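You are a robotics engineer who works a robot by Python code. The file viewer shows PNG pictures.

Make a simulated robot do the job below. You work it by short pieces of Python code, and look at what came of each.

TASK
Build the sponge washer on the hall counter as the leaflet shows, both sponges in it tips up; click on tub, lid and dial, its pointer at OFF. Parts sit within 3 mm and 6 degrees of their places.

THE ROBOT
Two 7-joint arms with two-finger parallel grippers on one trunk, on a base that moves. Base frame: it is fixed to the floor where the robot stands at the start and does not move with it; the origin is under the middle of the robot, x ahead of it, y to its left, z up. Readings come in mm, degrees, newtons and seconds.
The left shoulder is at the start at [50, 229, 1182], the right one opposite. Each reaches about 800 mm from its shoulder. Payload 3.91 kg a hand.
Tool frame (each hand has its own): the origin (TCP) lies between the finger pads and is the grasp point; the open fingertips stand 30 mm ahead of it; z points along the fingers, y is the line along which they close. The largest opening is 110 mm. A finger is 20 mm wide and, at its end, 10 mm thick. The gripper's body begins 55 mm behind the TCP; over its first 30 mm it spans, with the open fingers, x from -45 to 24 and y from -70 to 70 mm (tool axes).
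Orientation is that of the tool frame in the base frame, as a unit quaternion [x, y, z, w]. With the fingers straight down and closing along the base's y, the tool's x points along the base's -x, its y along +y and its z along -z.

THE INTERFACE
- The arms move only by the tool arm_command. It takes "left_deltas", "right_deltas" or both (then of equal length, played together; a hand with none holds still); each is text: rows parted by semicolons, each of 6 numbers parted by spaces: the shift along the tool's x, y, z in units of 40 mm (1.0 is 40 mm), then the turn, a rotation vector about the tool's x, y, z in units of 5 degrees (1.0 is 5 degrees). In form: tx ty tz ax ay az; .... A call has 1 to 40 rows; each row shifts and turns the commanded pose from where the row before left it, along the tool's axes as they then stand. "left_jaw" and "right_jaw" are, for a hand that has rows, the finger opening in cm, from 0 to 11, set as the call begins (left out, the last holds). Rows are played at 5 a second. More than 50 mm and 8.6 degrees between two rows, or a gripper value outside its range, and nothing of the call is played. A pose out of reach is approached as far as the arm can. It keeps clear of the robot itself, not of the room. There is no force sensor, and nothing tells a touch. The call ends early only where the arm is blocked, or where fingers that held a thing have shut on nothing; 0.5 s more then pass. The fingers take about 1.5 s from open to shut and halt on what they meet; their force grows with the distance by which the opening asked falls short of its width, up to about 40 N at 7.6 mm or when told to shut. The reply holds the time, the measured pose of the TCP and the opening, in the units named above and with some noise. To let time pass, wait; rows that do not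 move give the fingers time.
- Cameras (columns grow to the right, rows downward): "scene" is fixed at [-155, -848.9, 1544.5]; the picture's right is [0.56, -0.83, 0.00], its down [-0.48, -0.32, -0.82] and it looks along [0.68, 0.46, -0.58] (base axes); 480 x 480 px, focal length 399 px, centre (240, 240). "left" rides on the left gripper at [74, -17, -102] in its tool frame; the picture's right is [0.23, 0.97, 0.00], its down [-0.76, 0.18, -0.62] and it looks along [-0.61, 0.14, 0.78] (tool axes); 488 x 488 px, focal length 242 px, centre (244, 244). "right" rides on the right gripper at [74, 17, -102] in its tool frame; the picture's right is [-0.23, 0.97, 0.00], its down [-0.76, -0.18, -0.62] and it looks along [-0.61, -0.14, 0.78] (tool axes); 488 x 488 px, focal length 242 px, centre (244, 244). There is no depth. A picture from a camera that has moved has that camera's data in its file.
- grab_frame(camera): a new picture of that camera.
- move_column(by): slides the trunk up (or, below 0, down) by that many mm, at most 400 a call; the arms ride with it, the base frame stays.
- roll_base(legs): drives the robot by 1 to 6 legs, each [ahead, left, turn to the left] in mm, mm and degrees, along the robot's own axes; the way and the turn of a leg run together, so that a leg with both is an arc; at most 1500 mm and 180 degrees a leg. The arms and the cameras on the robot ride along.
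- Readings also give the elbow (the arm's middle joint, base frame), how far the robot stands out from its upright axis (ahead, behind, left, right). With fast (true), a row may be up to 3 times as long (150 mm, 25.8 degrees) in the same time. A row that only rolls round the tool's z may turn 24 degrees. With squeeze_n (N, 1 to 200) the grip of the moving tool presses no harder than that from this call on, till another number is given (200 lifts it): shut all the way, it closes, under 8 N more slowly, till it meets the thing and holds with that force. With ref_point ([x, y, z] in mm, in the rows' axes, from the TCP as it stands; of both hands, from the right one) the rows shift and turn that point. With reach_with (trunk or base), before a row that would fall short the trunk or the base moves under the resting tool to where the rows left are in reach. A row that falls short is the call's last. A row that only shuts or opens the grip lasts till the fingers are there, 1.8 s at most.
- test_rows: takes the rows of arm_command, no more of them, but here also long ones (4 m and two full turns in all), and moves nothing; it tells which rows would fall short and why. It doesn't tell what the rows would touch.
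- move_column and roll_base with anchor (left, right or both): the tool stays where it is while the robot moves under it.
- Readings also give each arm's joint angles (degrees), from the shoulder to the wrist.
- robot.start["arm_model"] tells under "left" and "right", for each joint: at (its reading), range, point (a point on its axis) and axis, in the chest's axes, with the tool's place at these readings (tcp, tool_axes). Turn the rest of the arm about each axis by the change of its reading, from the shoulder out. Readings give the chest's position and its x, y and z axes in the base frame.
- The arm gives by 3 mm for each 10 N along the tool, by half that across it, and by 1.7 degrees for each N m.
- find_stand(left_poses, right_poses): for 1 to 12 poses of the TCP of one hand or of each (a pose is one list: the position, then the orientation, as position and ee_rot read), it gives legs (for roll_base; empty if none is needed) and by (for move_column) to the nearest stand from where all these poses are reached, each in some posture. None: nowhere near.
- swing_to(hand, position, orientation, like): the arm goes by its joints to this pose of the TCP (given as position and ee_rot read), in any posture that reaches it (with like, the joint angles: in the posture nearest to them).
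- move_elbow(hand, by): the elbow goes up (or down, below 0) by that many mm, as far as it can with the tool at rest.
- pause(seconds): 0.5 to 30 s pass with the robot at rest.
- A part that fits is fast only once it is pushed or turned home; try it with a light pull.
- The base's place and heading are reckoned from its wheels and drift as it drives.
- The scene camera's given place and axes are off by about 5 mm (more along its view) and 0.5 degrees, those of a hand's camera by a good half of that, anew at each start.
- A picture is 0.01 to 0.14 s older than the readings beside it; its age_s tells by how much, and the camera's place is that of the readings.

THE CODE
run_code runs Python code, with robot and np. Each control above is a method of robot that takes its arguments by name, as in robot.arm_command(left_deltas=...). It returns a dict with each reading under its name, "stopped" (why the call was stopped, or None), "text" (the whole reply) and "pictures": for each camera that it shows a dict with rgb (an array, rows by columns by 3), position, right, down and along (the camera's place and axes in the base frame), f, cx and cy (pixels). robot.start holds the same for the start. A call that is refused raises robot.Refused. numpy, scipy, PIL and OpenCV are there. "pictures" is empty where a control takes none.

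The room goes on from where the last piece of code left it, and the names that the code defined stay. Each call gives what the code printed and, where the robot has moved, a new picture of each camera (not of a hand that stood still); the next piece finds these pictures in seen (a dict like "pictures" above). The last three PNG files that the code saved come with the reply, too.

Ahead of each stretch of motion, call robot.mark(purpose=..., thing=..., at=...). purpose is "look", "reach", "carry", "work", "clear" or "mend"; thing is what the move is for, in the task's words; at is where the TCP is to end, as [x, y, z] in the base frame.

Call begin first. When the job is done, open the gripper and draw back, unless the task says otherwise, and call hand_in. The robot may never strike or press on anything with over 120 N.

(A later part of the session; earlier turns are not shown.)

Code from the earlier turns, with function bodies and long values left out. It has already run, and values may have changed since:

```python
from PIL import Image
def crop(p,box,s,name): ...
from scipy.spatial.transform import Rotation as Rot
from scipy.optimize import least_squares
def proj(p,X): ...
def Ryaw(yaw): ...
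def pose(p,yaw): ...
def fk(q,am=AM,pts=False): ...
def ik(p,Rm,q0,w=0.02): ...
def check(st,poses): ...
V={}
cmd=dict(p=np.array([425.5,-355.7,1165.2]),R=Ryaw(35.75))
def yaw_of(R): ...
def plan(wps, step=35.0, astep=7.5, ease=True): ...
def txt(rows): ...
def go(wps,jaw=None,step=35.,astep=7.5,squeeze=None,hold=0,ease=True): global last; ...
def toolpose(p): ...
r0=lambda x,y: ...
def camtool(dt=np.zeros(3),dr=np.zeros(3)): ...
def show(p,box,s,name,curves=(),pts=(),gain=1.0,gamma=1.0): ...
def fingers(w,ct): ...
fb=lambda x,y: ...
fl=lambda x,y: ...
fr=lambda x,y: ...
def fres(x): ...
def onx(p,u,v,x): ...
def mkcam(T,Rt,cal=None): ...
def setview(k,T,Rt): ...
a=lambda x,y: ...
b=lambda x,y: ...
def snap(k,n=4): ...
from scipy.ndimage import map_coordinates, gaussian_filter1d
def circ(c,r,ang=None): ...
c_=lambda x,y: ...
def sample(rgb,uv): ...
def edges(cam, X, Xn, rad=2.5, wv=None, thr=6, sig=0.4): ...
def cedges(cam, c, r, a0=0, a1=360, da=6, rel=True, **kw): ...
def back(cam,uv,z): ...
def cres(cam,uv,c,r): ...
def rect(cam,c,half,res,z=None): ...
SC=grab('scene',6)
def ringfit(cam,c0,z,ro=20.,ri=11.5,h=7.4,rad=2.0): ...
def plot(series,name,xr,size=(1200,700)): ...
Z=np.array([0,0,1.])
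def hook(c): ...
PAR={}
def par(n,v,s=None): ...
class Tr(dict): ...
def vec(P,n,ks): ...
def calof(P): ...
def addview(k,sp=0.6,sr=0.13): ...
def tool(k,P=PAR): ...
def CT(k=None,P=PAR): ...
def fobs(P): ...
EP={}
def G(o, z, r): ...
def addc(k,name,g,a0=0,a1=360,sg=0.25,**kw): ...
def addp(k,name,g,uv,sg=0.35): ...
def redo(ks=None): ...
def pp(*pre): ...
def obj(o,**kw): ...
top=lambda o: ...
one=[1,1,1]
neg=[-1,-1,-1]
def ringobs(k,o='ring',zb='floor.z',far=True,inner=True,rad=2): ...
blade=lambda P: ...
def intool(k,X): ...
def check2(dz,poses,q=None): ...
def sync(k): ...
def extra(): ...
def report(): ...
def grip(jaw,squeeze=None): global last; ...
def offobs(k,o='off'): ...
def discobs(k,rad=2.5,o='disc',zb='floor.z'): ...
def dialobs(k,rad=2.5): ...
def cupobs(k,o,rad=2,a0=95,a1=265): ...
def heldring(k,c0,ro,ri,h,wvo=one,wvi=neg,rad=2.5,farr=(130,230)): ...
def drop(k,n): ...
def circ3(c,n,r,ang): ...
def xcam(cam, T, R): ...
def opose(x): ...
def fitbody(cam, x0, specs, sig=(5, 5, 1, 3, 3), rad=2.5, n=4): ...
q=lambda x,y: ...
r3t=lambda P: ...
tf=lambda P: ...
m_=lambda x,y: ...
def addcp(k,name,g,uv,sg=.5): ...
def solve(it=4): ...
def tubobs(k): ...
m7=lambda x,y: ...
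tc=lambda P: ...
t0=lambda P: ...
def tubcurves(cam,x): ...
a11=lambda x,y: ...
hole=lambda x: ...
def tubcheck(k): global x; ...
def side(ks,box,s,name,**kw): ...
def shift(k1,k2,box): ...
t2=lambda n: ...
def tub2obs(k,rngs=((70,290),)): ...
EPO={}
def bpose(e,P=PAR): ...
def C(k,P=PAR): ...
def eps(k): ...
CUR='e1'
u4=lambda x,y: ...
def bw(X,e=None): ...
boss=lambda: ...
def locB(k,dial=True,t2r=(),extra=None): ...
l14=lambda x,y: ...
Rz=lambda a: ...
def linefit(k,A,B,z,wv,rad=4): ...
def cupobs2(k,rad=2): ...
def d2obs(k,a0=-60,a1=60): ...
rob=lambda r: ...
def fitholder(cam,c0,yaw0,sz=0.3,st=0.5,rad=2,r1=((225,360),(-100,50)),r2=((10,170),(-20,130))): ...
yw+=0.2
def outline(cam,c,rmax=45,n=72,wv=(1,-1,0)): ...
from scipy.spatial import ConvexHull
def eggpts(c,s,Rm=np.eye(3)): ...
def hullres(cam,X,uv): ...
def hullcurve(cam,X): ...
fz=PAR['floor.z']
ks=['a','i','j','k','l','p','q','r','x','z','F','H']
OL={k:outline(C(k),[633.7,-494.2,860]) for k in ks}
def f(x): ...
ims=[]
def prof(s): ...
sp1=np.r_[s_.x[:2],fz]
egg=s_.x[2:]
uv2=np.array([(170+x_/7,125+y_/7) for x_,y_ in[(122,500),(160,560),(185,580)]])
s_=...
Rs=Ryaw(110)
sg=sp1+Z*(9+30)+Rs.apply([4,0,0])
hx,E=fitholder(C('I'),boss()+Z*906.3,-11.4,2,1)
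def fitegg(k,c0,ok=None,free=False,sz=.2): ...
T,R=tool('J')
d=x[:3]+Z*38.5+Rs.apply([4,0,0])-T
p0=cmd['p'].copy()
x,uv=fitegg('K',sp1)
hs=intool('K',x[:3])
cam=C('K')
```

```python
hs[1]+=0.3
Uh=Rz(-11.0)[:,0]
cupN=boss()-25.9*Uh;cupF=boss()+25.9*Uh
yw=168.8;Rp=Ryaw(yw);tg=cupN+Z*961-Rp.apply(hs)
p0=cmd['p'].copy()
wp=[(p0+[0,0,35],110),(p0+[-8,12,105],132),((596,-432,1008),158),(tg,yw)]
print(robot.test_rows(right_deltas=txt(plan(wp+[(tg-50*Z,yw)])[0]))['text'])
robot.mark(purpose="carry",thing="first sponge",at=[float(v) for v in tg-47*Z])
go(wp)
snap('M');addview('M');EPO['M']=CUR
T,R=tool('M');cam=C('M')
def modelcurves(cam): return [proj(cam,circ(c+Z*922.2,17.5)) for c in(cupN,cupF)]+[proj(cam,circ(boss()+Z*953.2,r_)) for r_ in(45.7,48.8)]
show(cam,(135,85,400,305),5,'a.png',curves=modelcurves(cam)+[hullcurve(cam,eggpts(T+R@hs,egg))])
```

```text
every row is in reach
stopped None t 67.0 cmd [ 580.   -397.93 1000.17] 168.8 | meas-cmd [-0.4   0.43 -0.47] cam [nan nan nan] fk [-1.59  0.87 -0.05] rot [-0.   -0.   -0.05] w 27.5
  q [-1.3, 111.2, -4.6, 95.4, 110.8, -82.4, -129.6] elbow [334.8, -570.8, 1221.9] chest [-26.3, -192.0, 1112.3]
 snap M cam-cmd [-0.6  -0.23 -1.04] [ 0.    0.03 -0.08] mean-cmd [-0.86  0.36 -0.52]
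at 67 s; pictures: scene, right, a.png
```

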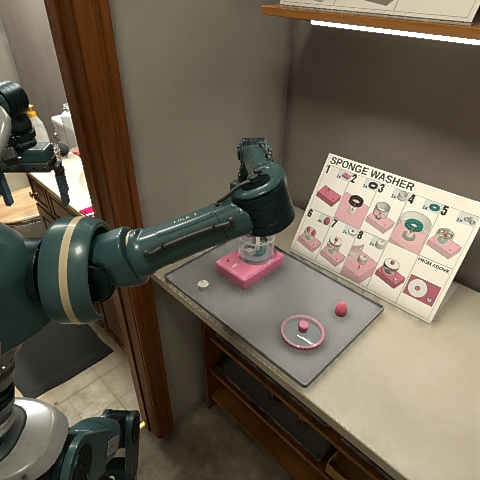

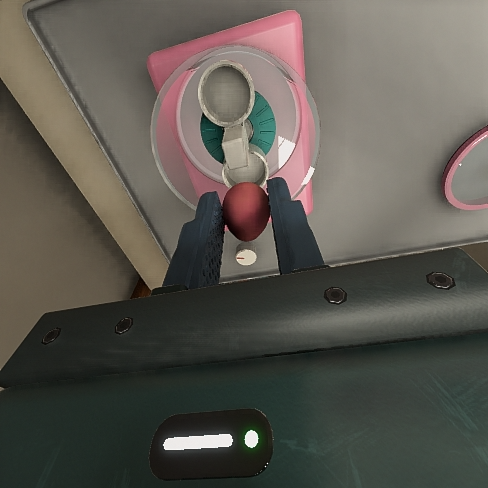

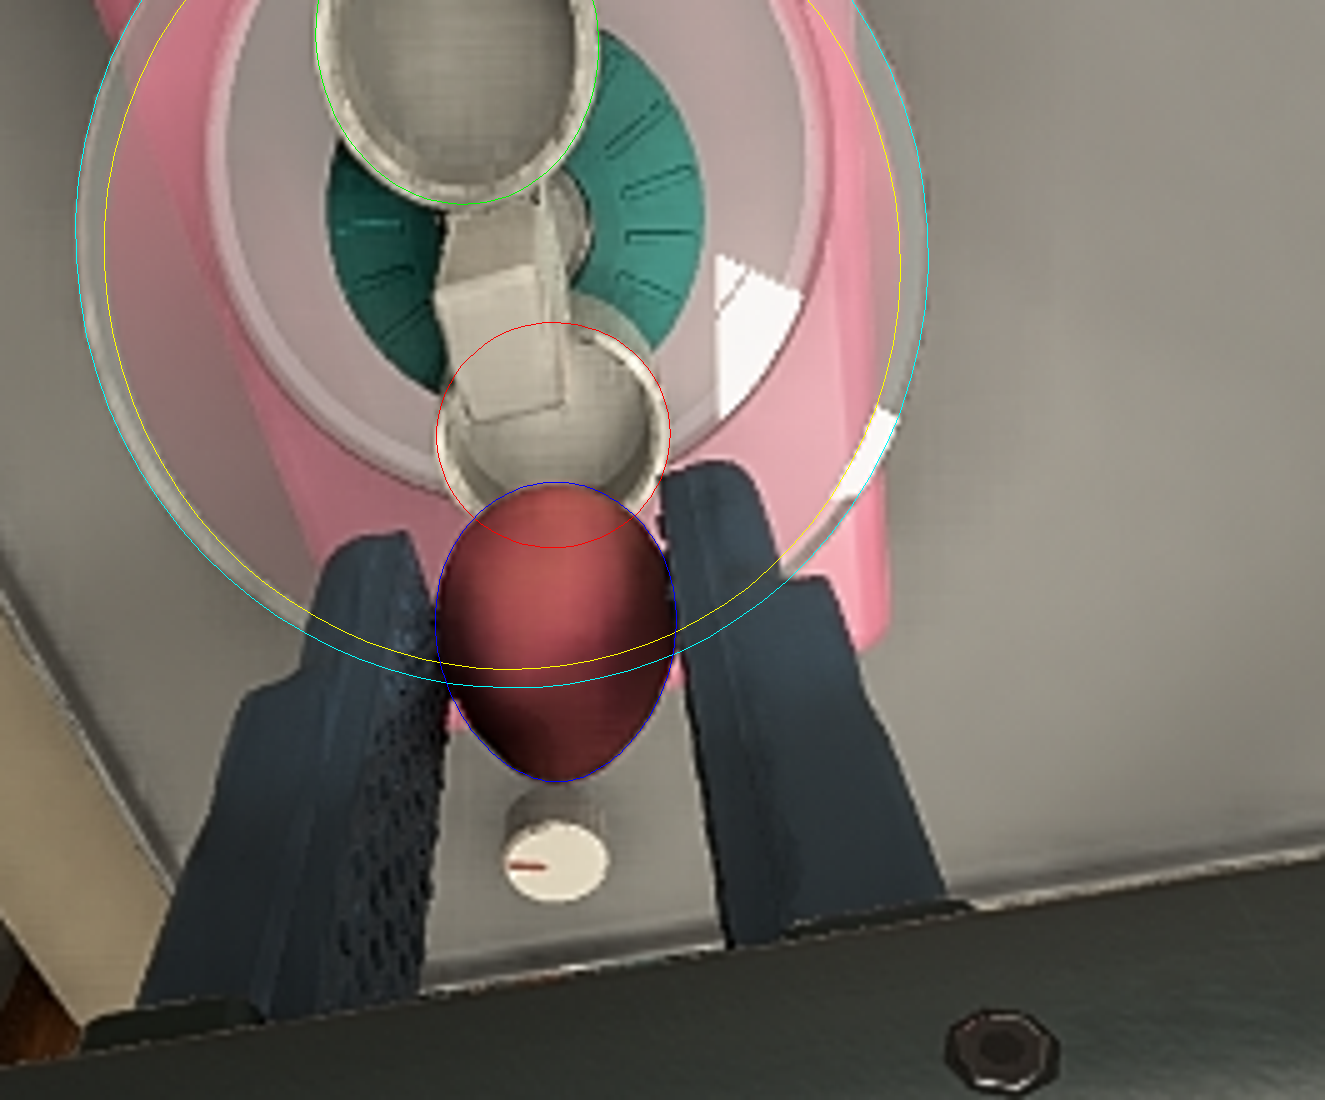

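```python
obj('hold',x=600.2,y=-401.9,z=906.3,t=-11)
def GC(sg,r):
    def g(P):
        t=np.radians(P['hold.t']);return np.array([P['hold.x']+sg*25.9*np.cos(t),P['hold.y']+sg*25.9*np.sin(t),P['hold.z']+P['cup.h']]),P[r]
    return g
for sg,r1 in((-1,((225,360),(-100,50))),(1,((10,170),(-20,130)))):
    addc('I*','ho%d'%sg,GC(sg,'cup.ro'),*r1[0],wv=neg,rad=2);addc('I*','hi%d'%sg,GC(sg,'cup.ri'),*r1[1],wv=one,rad=2)
def locT(k,t2r,cups,do=True,dial=True):
    if do: snap(k);addview(k);EPO[k]=CUR
    for i in range(2):
        if dial: dialobs(k,1.5)
        for j,(a0,a1) in enumerate(t2r): addc(k+'*','t2o%d'%j,G('tub2',t2('hc'),'tub.ro'),a0,a1,rad=2 if i==0 else 1.2,thr=4,da=3,rel=False)
        for j,(sg,a0,a1) in enumerate(cups): addc(k+'*','ho%d'%j,GC(sg,'cup.ro'),a0,a1,wv=neg,rad=2 if i==0 else 1.2,rel=False)
        solve(2)
    T,R=tool(k);print(k,'tool-cmd',T-cmd['p'],'tilt',R[:2,2]*57.3,'yaw',yaw_of(Rot.from_matrix(R)));return T,R
T,R=locT('M',((40,130),(-135,-60)),((1,0,360),(-1,60,100),(-1,-120,-60)),do=False)
pp('hold','tub2','cal')
cupc=lambda sg:bw(GC(sg,'cup.ro')(PAR)[0])
x,uv=fitegg('M',T+R@hs);hs=intool('M',x[:3]);print(hs,cupc(-1))
d=(cupc(-1)-x[:3])*[.7,.7,0];p0=cmd['p'].copy()
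go([(p0+d-8*Z,yw),(p0+d+(925-x[2])*Z,yw)],step=12)
T,R=locT('N',((40,110),(-120,-60)),((1,40,300),));X=T+R@hs;print(X,cupc(-1))
cam=C('N');show(cam,(115,35,380,305),4,'a.png',pts=eps('N'))
d=(cupc(-1)-X)*[.7,.7,0];p0=cmd['p'].copy()
if np.linalg.norm(d)<1.2:
    go([(p0+d-2.5*Z,yw),(p0+d+(cupc(-1)[2]+30.8-T[2])*Z,yw)],step=5)
    T,R=locT('O',((40,100),(-110,-60)),((1,40,300),));X=T+R@hs;print(X,cupc(-1))
    cam=C('O');show(cam,(115,35,380,305),4,'a.png',pts=eps('O'),curves=[hullcurve(cam,eggpts(X,egg))])
```

```text
M tool-cmd [-0.5   0.51 -0.23] tilt [-0.06  0.1 ] yaw 168.72982914831073
hold x=600.13(0.20) y=-401.26(0.28) z=905.82(0.56) t=-11.14(0.15)
tub2 x=600.46(0.19) y=-401.59(0.28) z=886.99(0.67)
cal cx=-6.71(0.28) cy=-1.51(0.16) cz=4.57(0.50) ra=0.10(0.04) rb=-0.16(0.05) rc=0.03(0.07) f=241.44(0.35)
egg [ 575.3  -396.33  960.75    0.      0.     -0.63] 56
[-4.28 -0.19 39.2 ] [ 575.91 -396.3   921.69]
stopped None t 68.2 cmd [ 580.43 -397.91  964.42] 168.8 | meas-cmd [-0.93 -0.49 -0.72] cam [nan nan nan] fk [-0.85 -0.24 -0.3 ] rot [ 0.11 -0.01 -0.16] w 27.5
  q [-3.7, 108.3, -5.8, 96.3, 107.5, -78.9, -128.7] elbow [341.1, -571.1, 1205.4] chest [-26.4, -192.0, 1112.3]
 snap N cam-cmd [ 0.15  0.14 -0.01] [ 0.12  0.12 -0.14] mean-cmd [-0.54 -0.2  -0.34]
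N tool-cmd [ 0.32 -0.06 -0.06] tilt [-0.17  0.11] yaw 168.6026148393232
[ 576.48 -396.86  925.18] [ 575.8  -396.45  922.08]
stopped None t 69.3 cmd [ 579.96 -397.62  952.94] 168.8 | meas-cmd [-1.16 -1.78  0.16] cam [nan nan nan] fk [-1.39 -1.28 -0.44] rot [ 0.11 -0.01 -0.16] w 27.5
  q [-4.1, 107.3, -6.5, 96.7, 106.4, -77.9, -128.4] elbow [342.2, -572.1, 1201.0] chest [-26.4, -192.0, 1112.3]
 snap O cam-cmd [-0.53 -2.19  0.35] [ 0.01  0.16 -0.18] mean-cmd [-1.03 -1.75  0.02]
O tool-cmd [-0.58 -1.35  0.36] tilt [-0.03 -0.1 ] yaw 168.6258160155754
[ 575.21 -398.01  914.11] [ 575.73 -396.54  922.28]
at 69 s; pictures: scene, right, a.png
```

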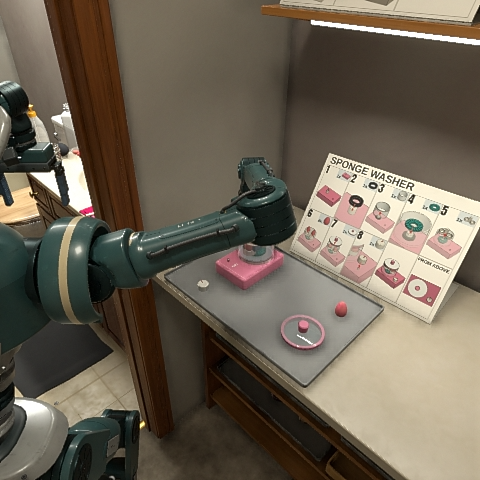

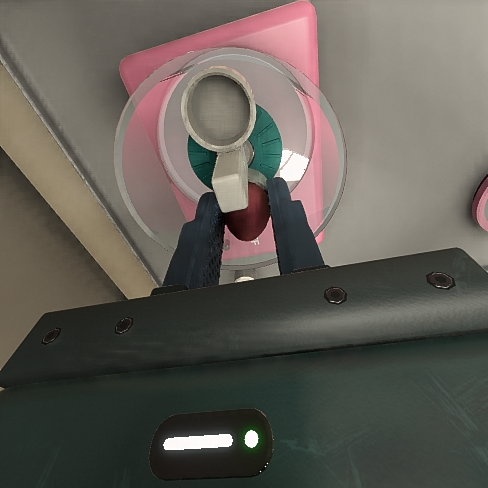

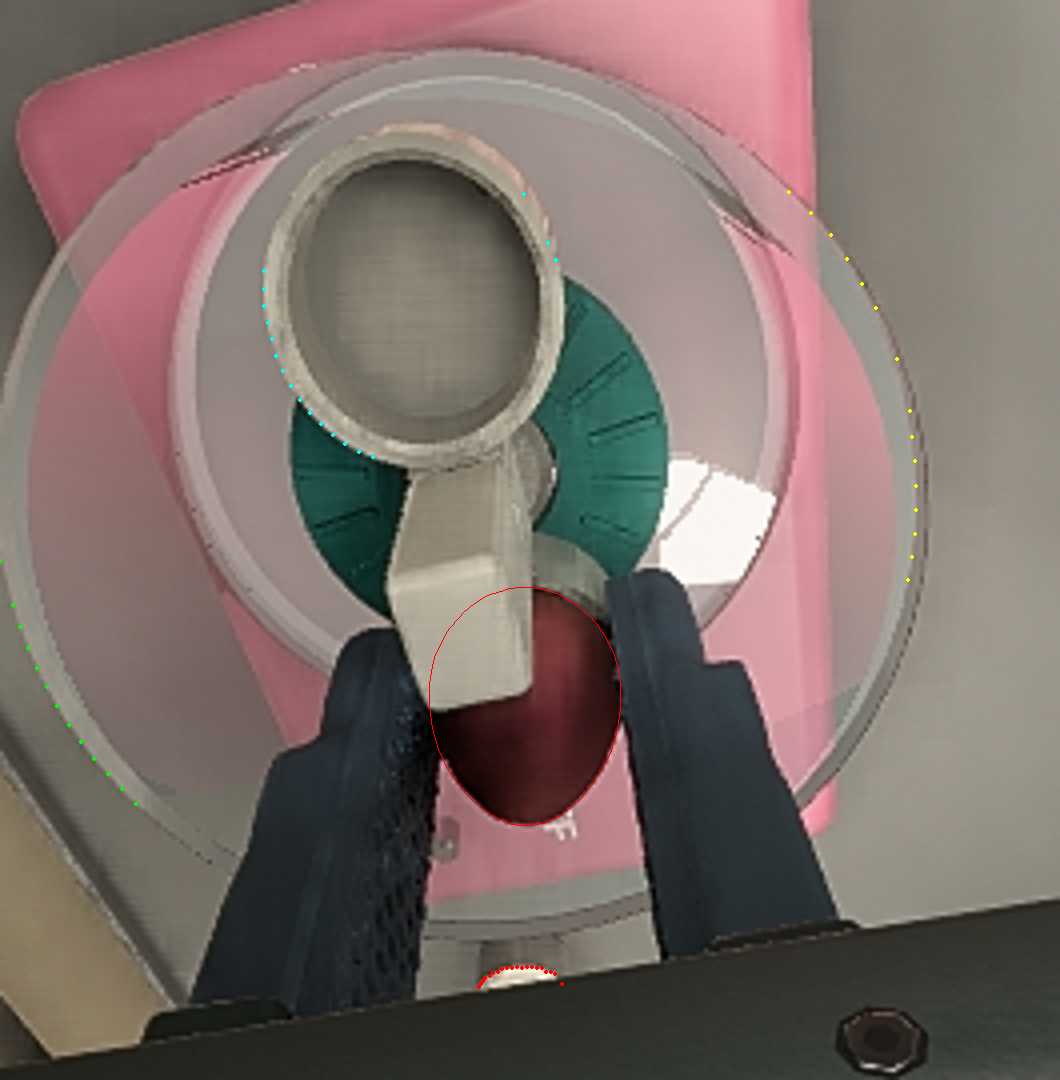

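```python
def dropview(k):
    for (kk,n_) in list(EP):
        if kk.rstrip('*')==k: drop(kk,n_)
dropview('O');solve(2)
def locT(k,t2r,cups,do=True,dial=True):
    if do: snap(k);addview(k);EPO[k]=CUR
    for i in range(3):
        if dial and i: dialobs(k,1.5)
        if i:
            for j,(a0,a1) in enumerate(t2r): addc(k+'*','t2o%d'%j,G('tub2',t2('hc'),'tub.ro'),a0,a1,rad=2 if i==1 else 1.2,thr=4,da=3,rel=False)
        for j,(sg,a0,a1) in enumerate(cups): addc(k+'*','ho%d'%j,GC(sg,'cup.ro'),a0,a1,wv=neg,rad=[4,2,1.2][i],rel=False)
        for j,(a0,a1) in enumerate(((45,95),(-115,-70))): addc(k+'*','d2%d'%j,G('disc2',lambda P:P['disc2.z']+5,'disc.ro'),a0,a1,wv=[2,0,0],rad=[4,2,2][i],rel=False,sg=.4)
        solve(2)
    T,R=tool(k);print(k,'tool-cmd',T-cmd['p'],'tilt',R[:2,2]*57.3,'yaw',yaw_of(Rot.from_matrix(R)));return T,R
T,R=locT('O',((40,100),(-110,-60)),((1,40,300),),do=False,dial=False);X=T+R@hs;print(X,cupc(-1))
cam=C('O');show(cam,(105,35,380,305),4,'a.png',pts=eps('O'),curves=[hullcurve(cam,eggpts(X,egg)),proj(cam,circ(*G('dial',top('dial'),'dial.r')(PAR)))])
cam=C('N');show(cam,(105,35,380,305),4,'b.png',pts=eps('N'))
```

```text
O tool-cmd [-0.12 -1.04 -0.45] tilt [-0.18  0.02] yaw 168.5786564914617
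[ 575.56 -397.62  913.31] [ 575.72 -396.65  922.48]
at 69 s; pictures: a.png, b.png
```

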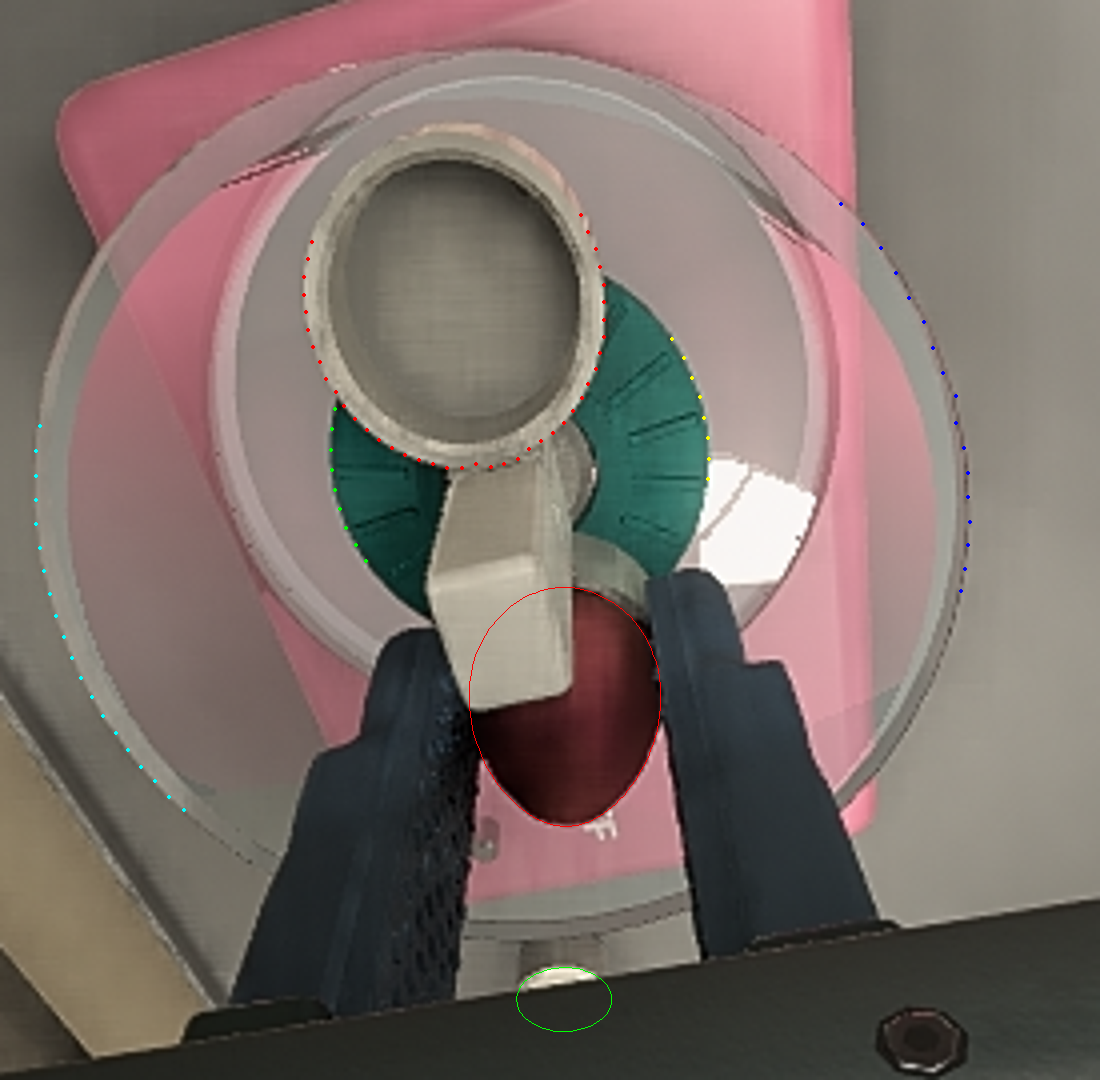

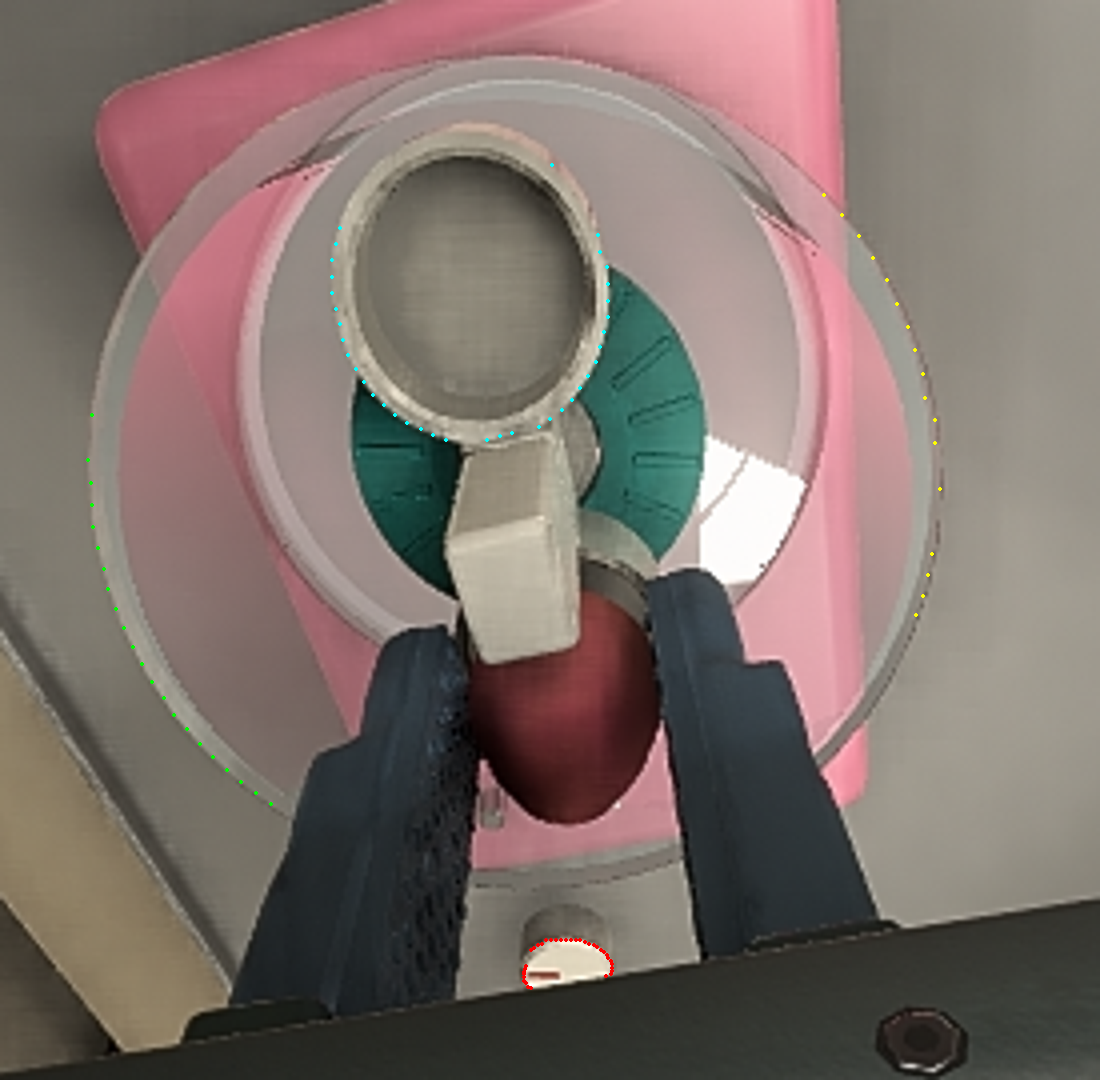

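```python
p0=cmd['p'].copy()
robot.mark(purpose="clear",thing="first sponge",at=[float(v) for v in p0+[0,0,42]])
grip(32)
go([(p0+[0.5,0.5,42],yw)],step=15)
T,R=locT('P',((40,120),(-125,-60)),((1,40,300),))
x,uv=fitegg('P',cupc(-1)*[1,1,0]+Z*909.8,free=True)
cam=C('P');show(cam,(125,35,380,290),4,'a.png',pts=[uv],curves=[hullcurve(cam,eggpts(cupc(-1)*[1,1,0]+Z*909.8,egg))])
uv=outline(C('a'),[557,-670,860]);s_=least_squares(lambda y:hullres(C('a'),eggpts([y[0],y[1],fz],egg),uv),[557,-670],loss='soft_l1',f_scale=.3);print(s_.x,s_.fun.std());sp2=np.r_[s_.x,fz]
```

```text
stopped None t 69.9 cmd [ 579.96 -397.62  952.94] 168.8 | meas-cmd [-0.76 -1.38  0.26] cam [nan nan nan] fk [-0.68 -0.61  0.12] rot [ 0.11 -0.01 -0.16] w 32.3
  q [-4.4, 107.3, -6.1, 96.6, 106.4, -77.9, -128.3] elbow [345.4, -574.7, 1199.4] chest [-26.4, -192.0, 1112.3]
stopped None t 71.2 cmd [ 580.46 -397.12  994.94] 168.8 | meas-cmd [-0.76 -0.58 -0.84] cam [nan nan nan] fk [-1.42  0.44 -2.78] rot [ 0.11 -0.01 -0.16] w 32.3
  q [-1.7, 110.6, -4.8, 95.5, 110.3, -81.9, -129.4] elbow [339.5, -571.9, 1218.0] chest [-25.9, -191.4, 1110.8]
 snap P cam-cmd [-1.49 -0.79  0.36] [ 0.11  0.12 -0.12] mean-cmd [-1.22 -0.31 -1.09]
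P tool-cmd [-1.02 -0.55 -0.69] tilt [-0.11  0.15] yaw 168.65957021927943
egg [ 574.42 -397.19  909.79   -0.45    4.01   -0.39] 55
[ 559.24 -672.55] 0.20691315551509015
at 71 s; pictures: scene, right, a.png
```

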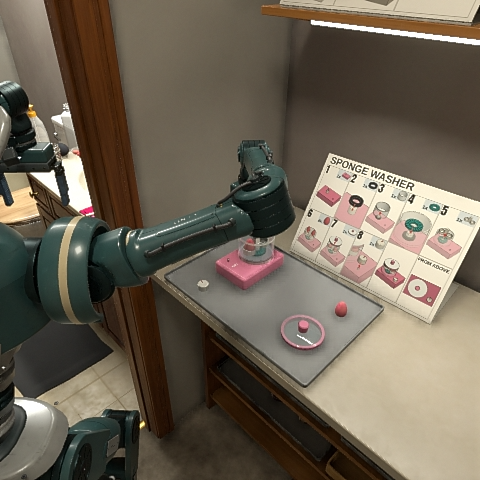

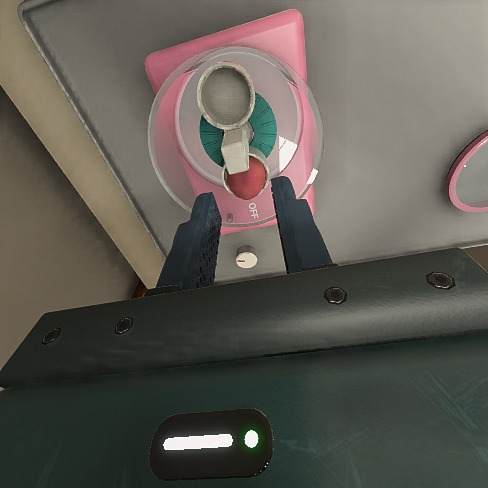

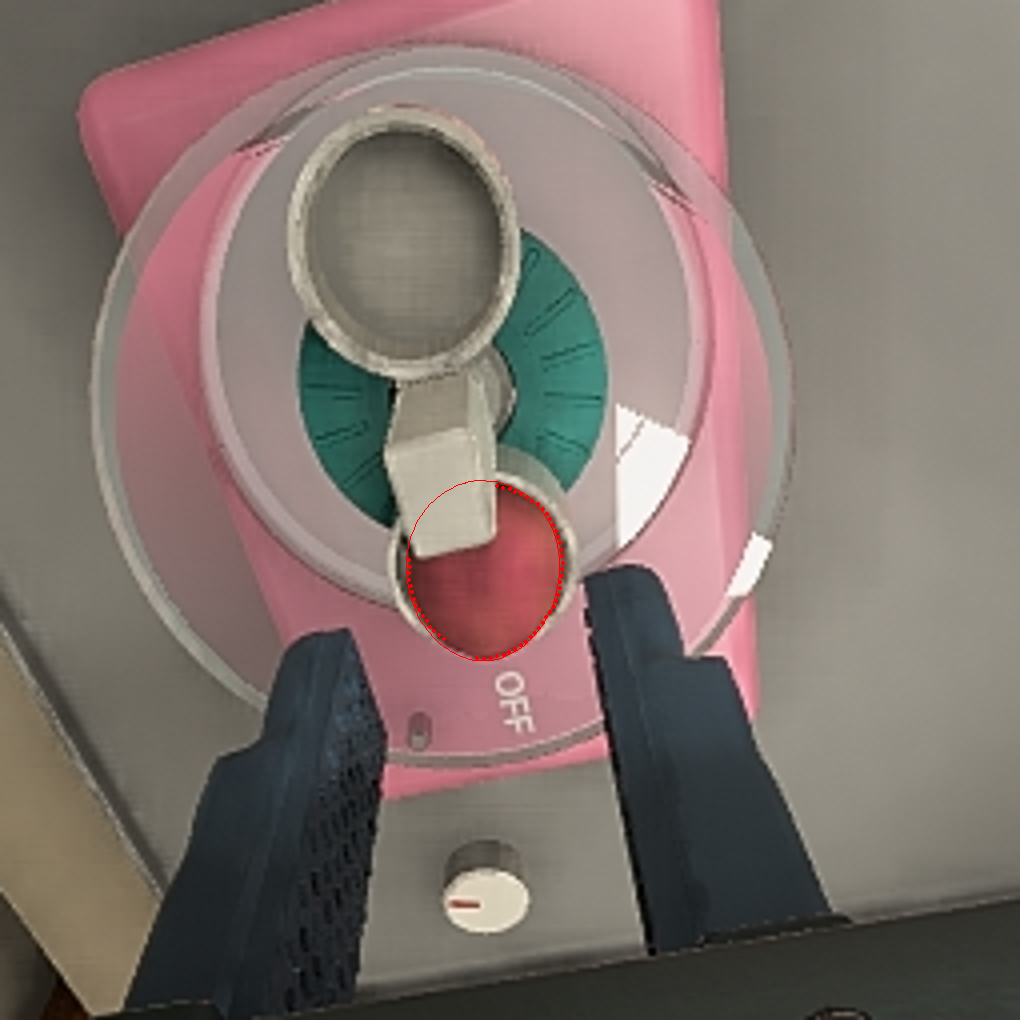

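```python
Rs=Ryaw(130);sg=sp2+Z*39-Rs.apply([4,0,0])
wp=[((578,-480,995),157),((560,-640,962),133),(sg+[1,0,40],130)]
print(robot.test_rows(right_deltas=txt(plan(wp+[(sg,130)])[0]))['text'])
robot.mark(purpose="reach",thing="second sponge",at=[float(v) for v in sg])
go(wp,jaw=38)
snap('Q');addview('Q')
cam=C('Q');uv=outline(cam,sp2+18*Z);s_=least_squares(lambda y:hullres(cam,eggpts([y[0],y[1],fz],egg),uv),sp2[:2],loss='soft_l1',f_scale=.3);print(s_.x,s_.fun.std());sp2=np.r_[s_.x,fz]
x,uv=fitegg('Q',sp2);T,R=tool('Q')
d=x[:3]+Z*38.7-Rs.apply([4,0,0])-T;print(d)
p0=cmd['p'].copy()
if np.linalg.norm(d[:2])<5:
    go([(p0+d*[.8,.8,0]-10*Z,130),(p0+d*[.8,.8,1],130)],step=11)
    snap('R');addview('R');x,uv=fitegg('R',sp2);hs=intool('R',x[:3]);print(hs)
    cam=C('R');show(cam,(185,135,325,255),7,'a.png',curves=[hullcurve(cam,eggpts(x[:3],egg))])
    if abs(hs[1])<1.3 and 2.8<hs[0]<5.5:
        grip(0,5);snap('S');show(V['S'],(185,135,325,255),7,'b.png',curves=[hullcurve(cam,eggpts(x[:3],egg))])
```

```text
every row is in reach
stopped None t 73.6 cmd [ 557.67 -669.49  923.86] 130.0 | meas-cmd [ 0.43 -1.21 -0.46] cam [nan nan nan] fk [ 0.02  0.06 -1.84] rot [ 0.1  -0.05 -0.05] w 38.3
  q [31.7, 113.8, -65.4, 70.9, 121.3, -69.4, -137.9] elbow [279.9, -615.8, 1207.5] chest [-25.8, -191.4, 1110.6]
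 snap Q cam-cmd [ 0.   -0.69  0.54] [ 0.07 -0.14  0.03] mean-cmd [ 0.15 -0.61 -0.59]
[ 559.13 -671.21] 0.24582038491612193
egg [ 559.13 -671.07  844.85    0.      0.     -0.21] 79
[ -1.26   2.1  -39.72]
stopped None t 75.0 cmd [ 556.66 -667.81  884.14] 130.0 | meas-cmd [-1.06  0.81 -0.14] cam [nan nan nan] fk [-1.28  0.86 -2.36] rot [-0.05 -0.1  -0.05] w 38.3
  q [32.3, 111.0, -70.1, 71.6, 121.0, -64.1, -137.4] elbow [284.4, -615.0, 1194.9] chest [-25.9, -191.4, 1110.6]
 snap R cam-cmd [-0.62  0.03  0.14] [ 0.04 -0.12  0.11] mean-cmd [-0.99  0.57 -0.79]
egg [ 558.8  -670.49  844.85    0.      0.     -0.24] 79
[ 4.46 -0.27 38.51]
stopped None t 76.1 cmd [ 556.66 -667.81  884.14] 130.0 | meas-cmd [-1.06  1.01 -0.24] cam [nan nan nan] fk [-1.28  0.86 -2.29] rot [-0.05 -0.1  -0.05] w 27.5
  q [32.3, 111.0, -70.1, 71.6, 121.0, -64.1, -137.4] elbow [284.4, -615.0, 1194.9] chest [-25.9, -191.4, 1110.6]
 snap S cam-cmd [-0.6   0.12  0.03] [ 0.04 -0.13  0.11] mean-cmd [-0.98  0.66 -0.83]
at 76 s; pictures: scene, right, a.png, b.png
```

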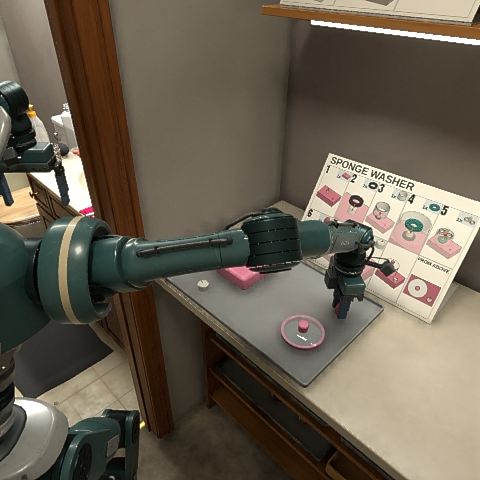

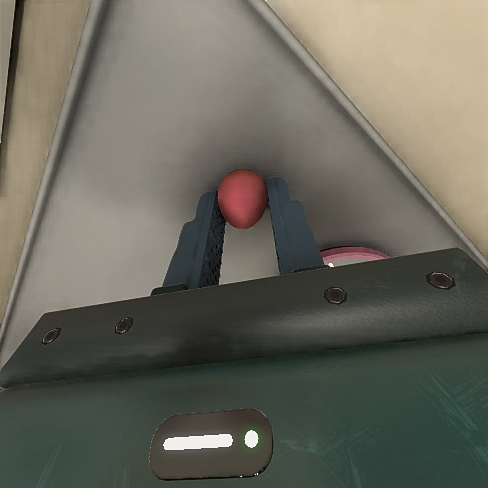

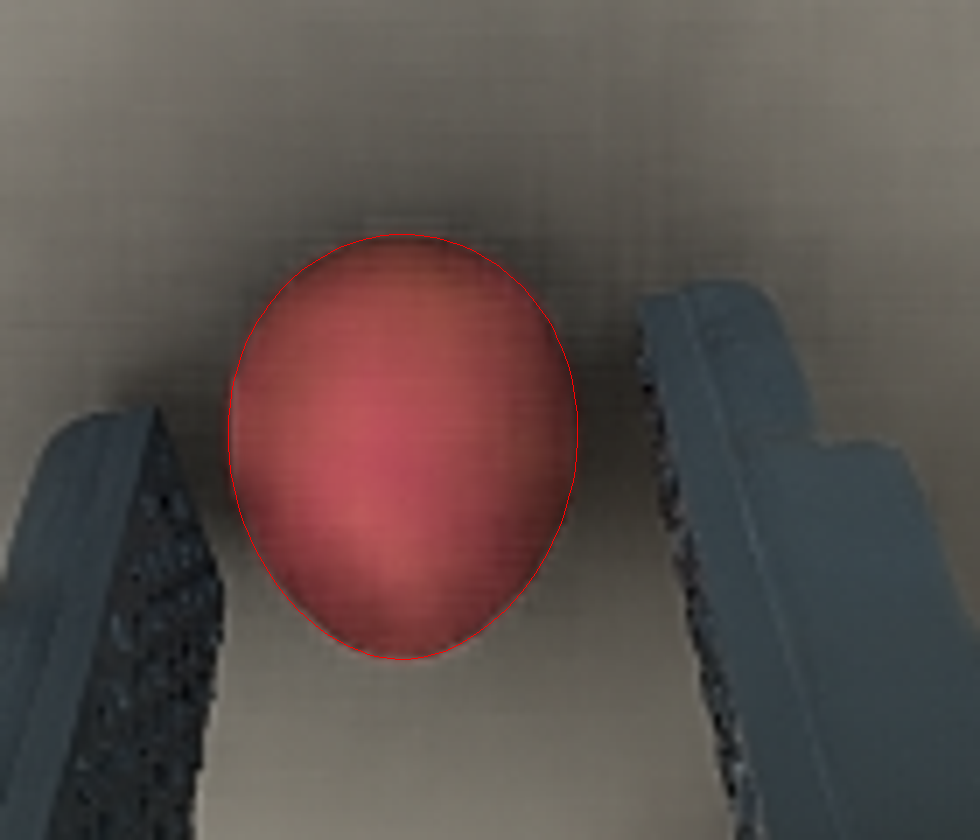

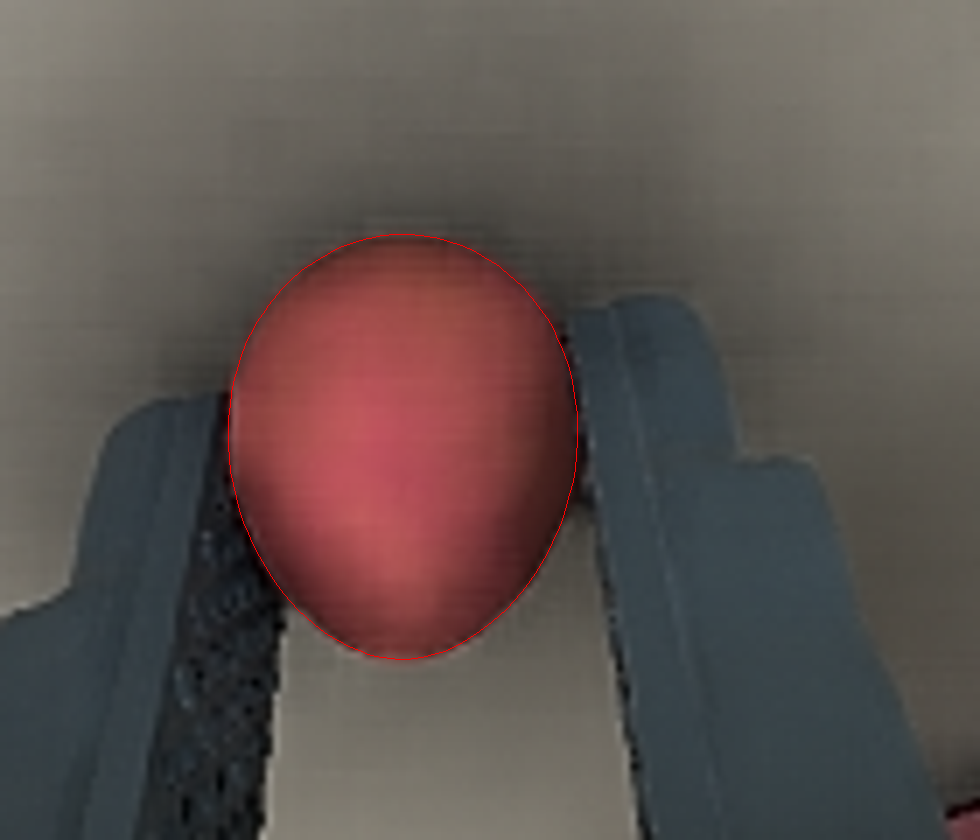

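```python
tg=cupc(1)*[1,1,0]+Z*961-Rp.apply(hs)
p0=cmd['p'].copy()
wp=[(p0+[3,15,45],132),((595,-530,995),150),((612,-450,1006),163),(tg+[0.3,0,0],yw)]
print(robot.test_rows(right_deltas=txt(plan(wp+[(tg-50*Z,yw)])[0]))['text'])
robot.mark(purpose="carry",thing="second sponge",at=[float(v) for v in tg-47*Z])
go(wp)
T,R=locT('T',((50,130),(-130,-60)),((1,-80,60),),dial=False)
x,uv=fitegg('T',T+R@hs);print(intool('T',x[:3]),hs,cupc(1))
cam=C('T');show(cam,(135,65,380,290),5,'a.png',pts=eps('T'),curves=[hullcurve(cam,eggpts(T+R@hs,egg))])
```

```text
every row is in reach
stopped None t 78.7 cmd [ 622.4  -405.96  999.51] 168.8 | meas-cmd [ 0.8  -0.94 -1.41] cam [nan nan nan] fk [ 0.46  0.67 -1.32] rot [-0.11  0.01  0.06] w 27.5
  q [-17.9, 111.7, 9.1, 82.9, 111.7, -83.2, -136.3] elbow [361.2, -550.2, 1217.1] chest [-25.6, -191.4, 1110.7]
 snap T cam-cmd [ 0.32 -0.16 -2.02] [-0.11  0.04  0.06] mean-cmd [ 0.53 -0.14 -1.58]
bad {('T*', 'ho0'): 4.7, ('T*', 'd21'): 2.7}
bad {('T*', 't2o1'): 3.0}
T tool-cmd [ 0.17  0.15 -1.79] tilt [-0.06 -0.07] yaw 168.85476536853653
egg [ 626.8  -406.49  959.21   -0.      0.      0.1 ] 53
[ 4.31 -0.19 38.51] [ 4.46 -0.27 38.51] [ 626.56 -406.55  922.37]
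at 79 s; pictures: scene, right, a.png
```

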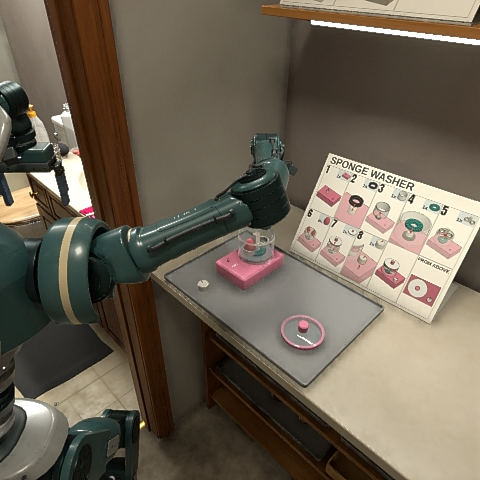

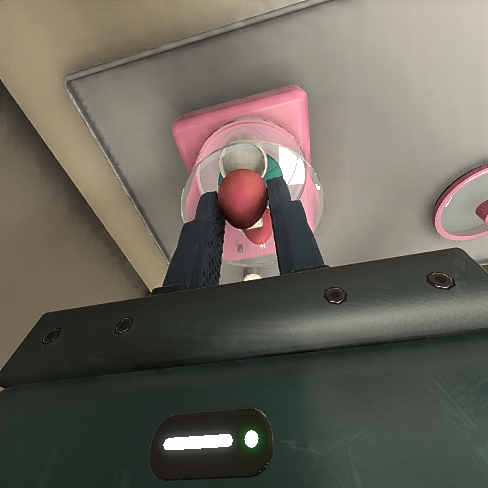

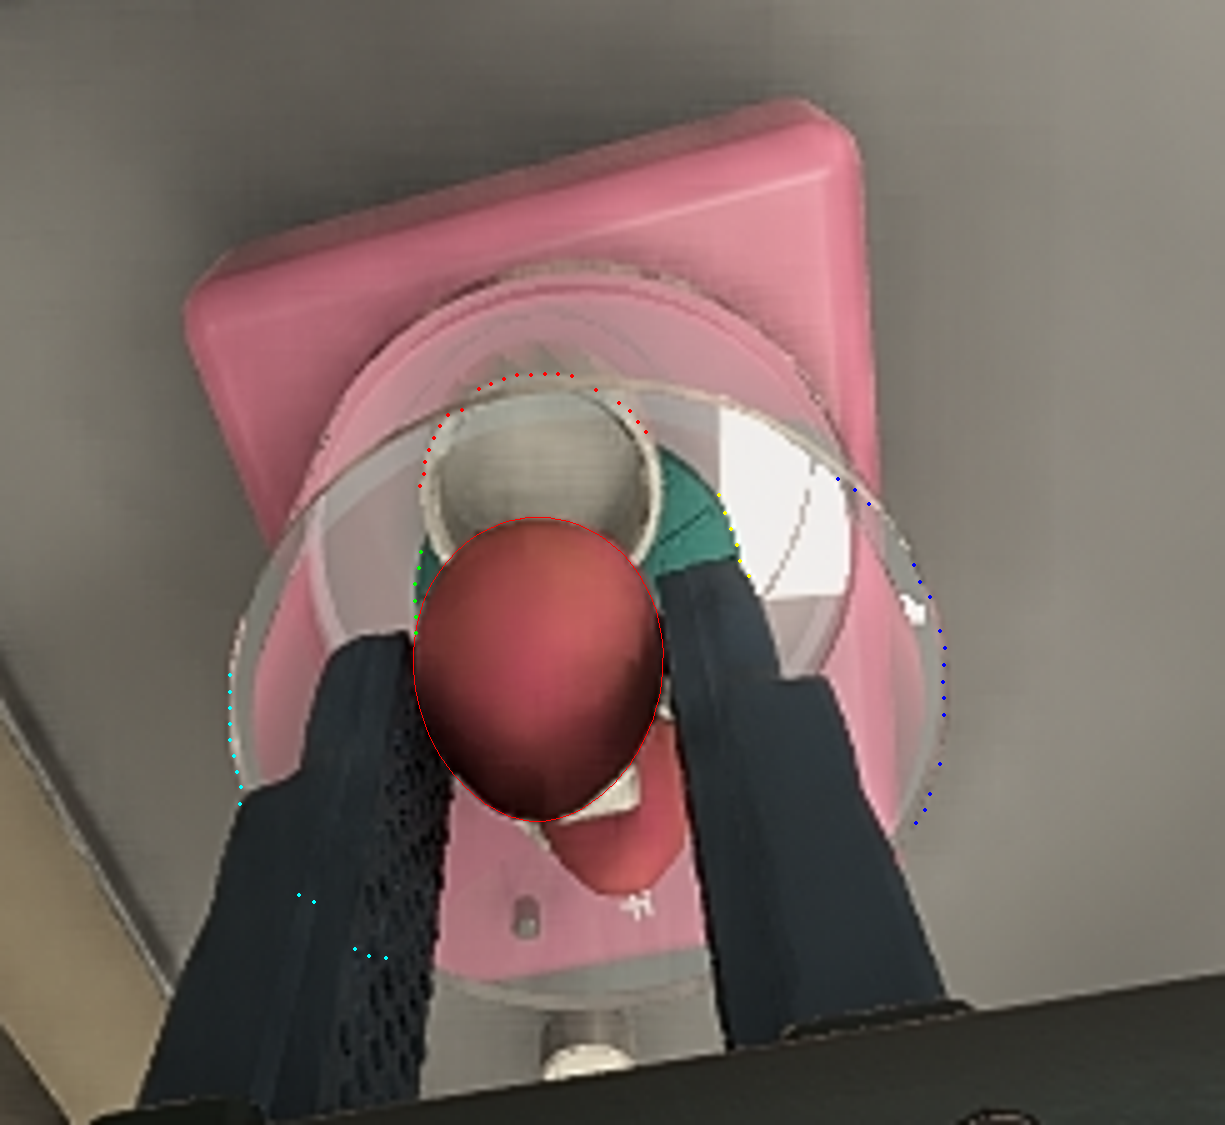

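```python
dropview('T')
p0=cmd['p'].copy();d=np.array([-0.2,0,0])
go([(p0+d-30*Z,yw),(p0+d+(922.3+31-T[2])*Z,yw)],step=9)
snap('U');addview('U');EPO['U']=CUR
for i in range(2):
    addc('U*','t2n',G('tub2',t2('h'),'tub.ri'),-30,30,wv=[-1,1,1],rad=3,thr=.5)
    addc('U*','t2a',G('tub2',t2('hc'),'tub.ro'),30,60,rad=3-i*1.5,thr=4,da=3);addc('U*','t2b',G('tub2',t2('hc'),'tub.ro'),260,320,rad=3-i*1.5,thr=4,da=3)
    addc('U*','ho',GC(1,'cup.ro'),-50,50,wv=neg,rad=2);solve(2)
T,R=tool('U');X=T+R@hs;print(X,cupc(1),T-cmd['p'])
cam=C('U');show(cam,(135,85,380,300),5,'a.png',pts=eps('U'),curves=[hullcurve(cam,eggpts(T+R@hs,egg))])
```

```text
stopped None t 80.4 cmd [ 622.2  -405.96  955.09] 168.8 | meas-cmd [ 0.   -0.74 -1.59] cam [nan nan nan] fk [-0.36 -0.25 -1.97] rot [ 0.11 -0.01 -0.16] w 27.5
  q [-21.9, 109.0, 8.5, 84.6, 109.4, -77.9, -135.4] elbow [364.4, -553.7, 1201.7] chest [-25.7, -191.5, 1110.7]
 snap U cam-cmd [-1.88 -0.38 -0.72] [ 0.08 -0.07  0.02] mean-cmd [-0.75 -0.46 -1.43]
bad {('U*', 't2a'): 5.3, ('U*', 't2b'): 3.7, ('U*', 'ho'): 2.8}
bad {('U*', 't2b'): 2.7}
[ 626.29 -407.01  915.04] [ 626.49 -406.63  922.6 ] [-0.3  -0.46 -1.54]
at 80 s; pictures: scene, right, a.png
```

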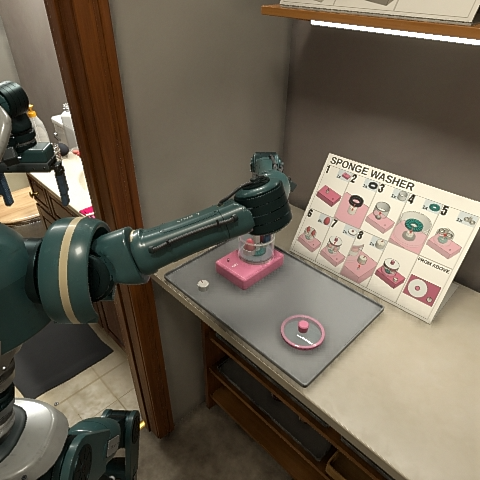

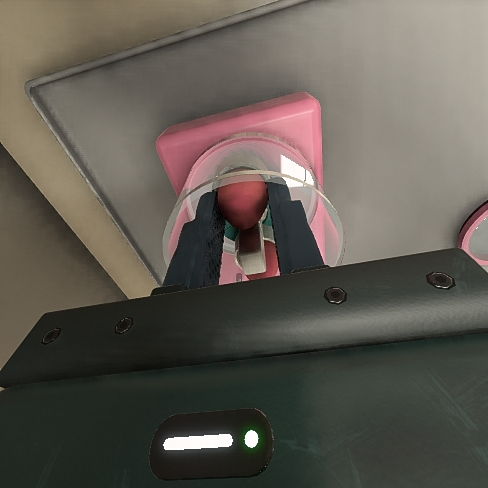

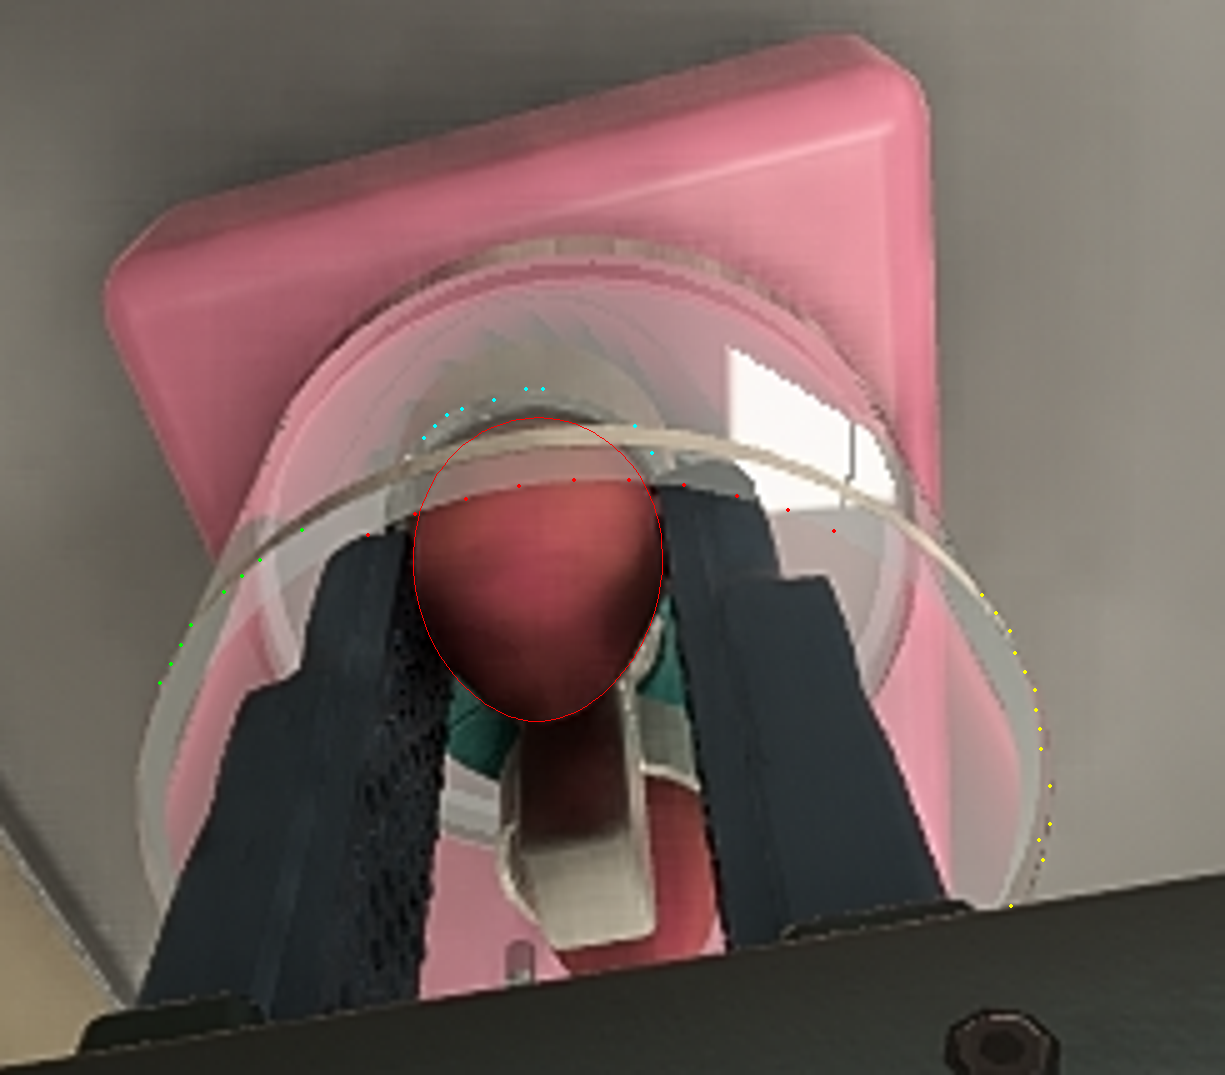

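```python
dropview('U')
p0=cmd['p'].copy()
robot.mark(purpose="clear",thing="second sponge",at=[612,-440,1002])
grip(32)
go([(p0+[0,0,25],yw),(p0+[-1,-2,43],yw-2),((612,-440,1002),140)],step=18)
snap('W');addview('W');EPO['W']=CUR
for i in range(2):
    addc('W*','t2n',G('tub2',t2('h'),'tub.ri'),-30,30,wv=[-1,1,1],rad=3,thr=.5)
    addc('W*','t2b',G('tub2',t2('hc'),'tub.ro'),40,70,rad=3-i*1.5,thr=4,da=3);solve(2)
cam=C('W');show(cam,(150,100,370,300),6,'a.png',pts=eps('W'),curves=[hullcurve(cam,eggpts(cupc(s)*[1,1,0]+Z*909.9,egg)) for s in(-1,1)])
show(C('a'),(0,0,100,95),11,'b.png');crop(SC,(275,308,331,356),18,'c.png')
```

```text
stopped None t 81.1 cmd [ 622.2  -405.96  955.09] 168.8 | meas-cmd [ 0.3   0.16 -1.49] cam [nan nan nan] fk [ 0.05  0.28 -0.94] rot [ 0.11 -0.01 -0.16] w 32.0
  q [-21.9, 109.1, 8.6, 84.6, 109.4, -77.9, -135.4] elbow [364.4, -553.7, 1201.7] chest [-25.7, -191.5, 1110.7]
stopped None t 82.9 cmd [ 612. -440. 1002.] 140.0 | meas-cmd [-0.4  1.2 -0.2] cam [nan nan nan] fk [-1.35 -0.39 -1.89] rot [ 0.25  0.03 -0.5 ] w 32.0
  q [-3.5, 108.4, -2.8, 84.7, 109.1, -85.4, -109.9] elbow [344.0, -572.6, 1208.9] chest [-26.0, -192.4, 1111.4]
 snap W cam-cmd [-1.72 -0.11  0.01] [ 0.24 -0.06 -0.23] mean-cmd [-1.16  0.23 -0.69]
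bad {('W*', 't2n'): 3.0, ('W*', 't2b'): 3.5}
bad {('W*', 't2n'): 5.4}
at 83 s; pictures: scene, right, a.png, b.png, c.png
```

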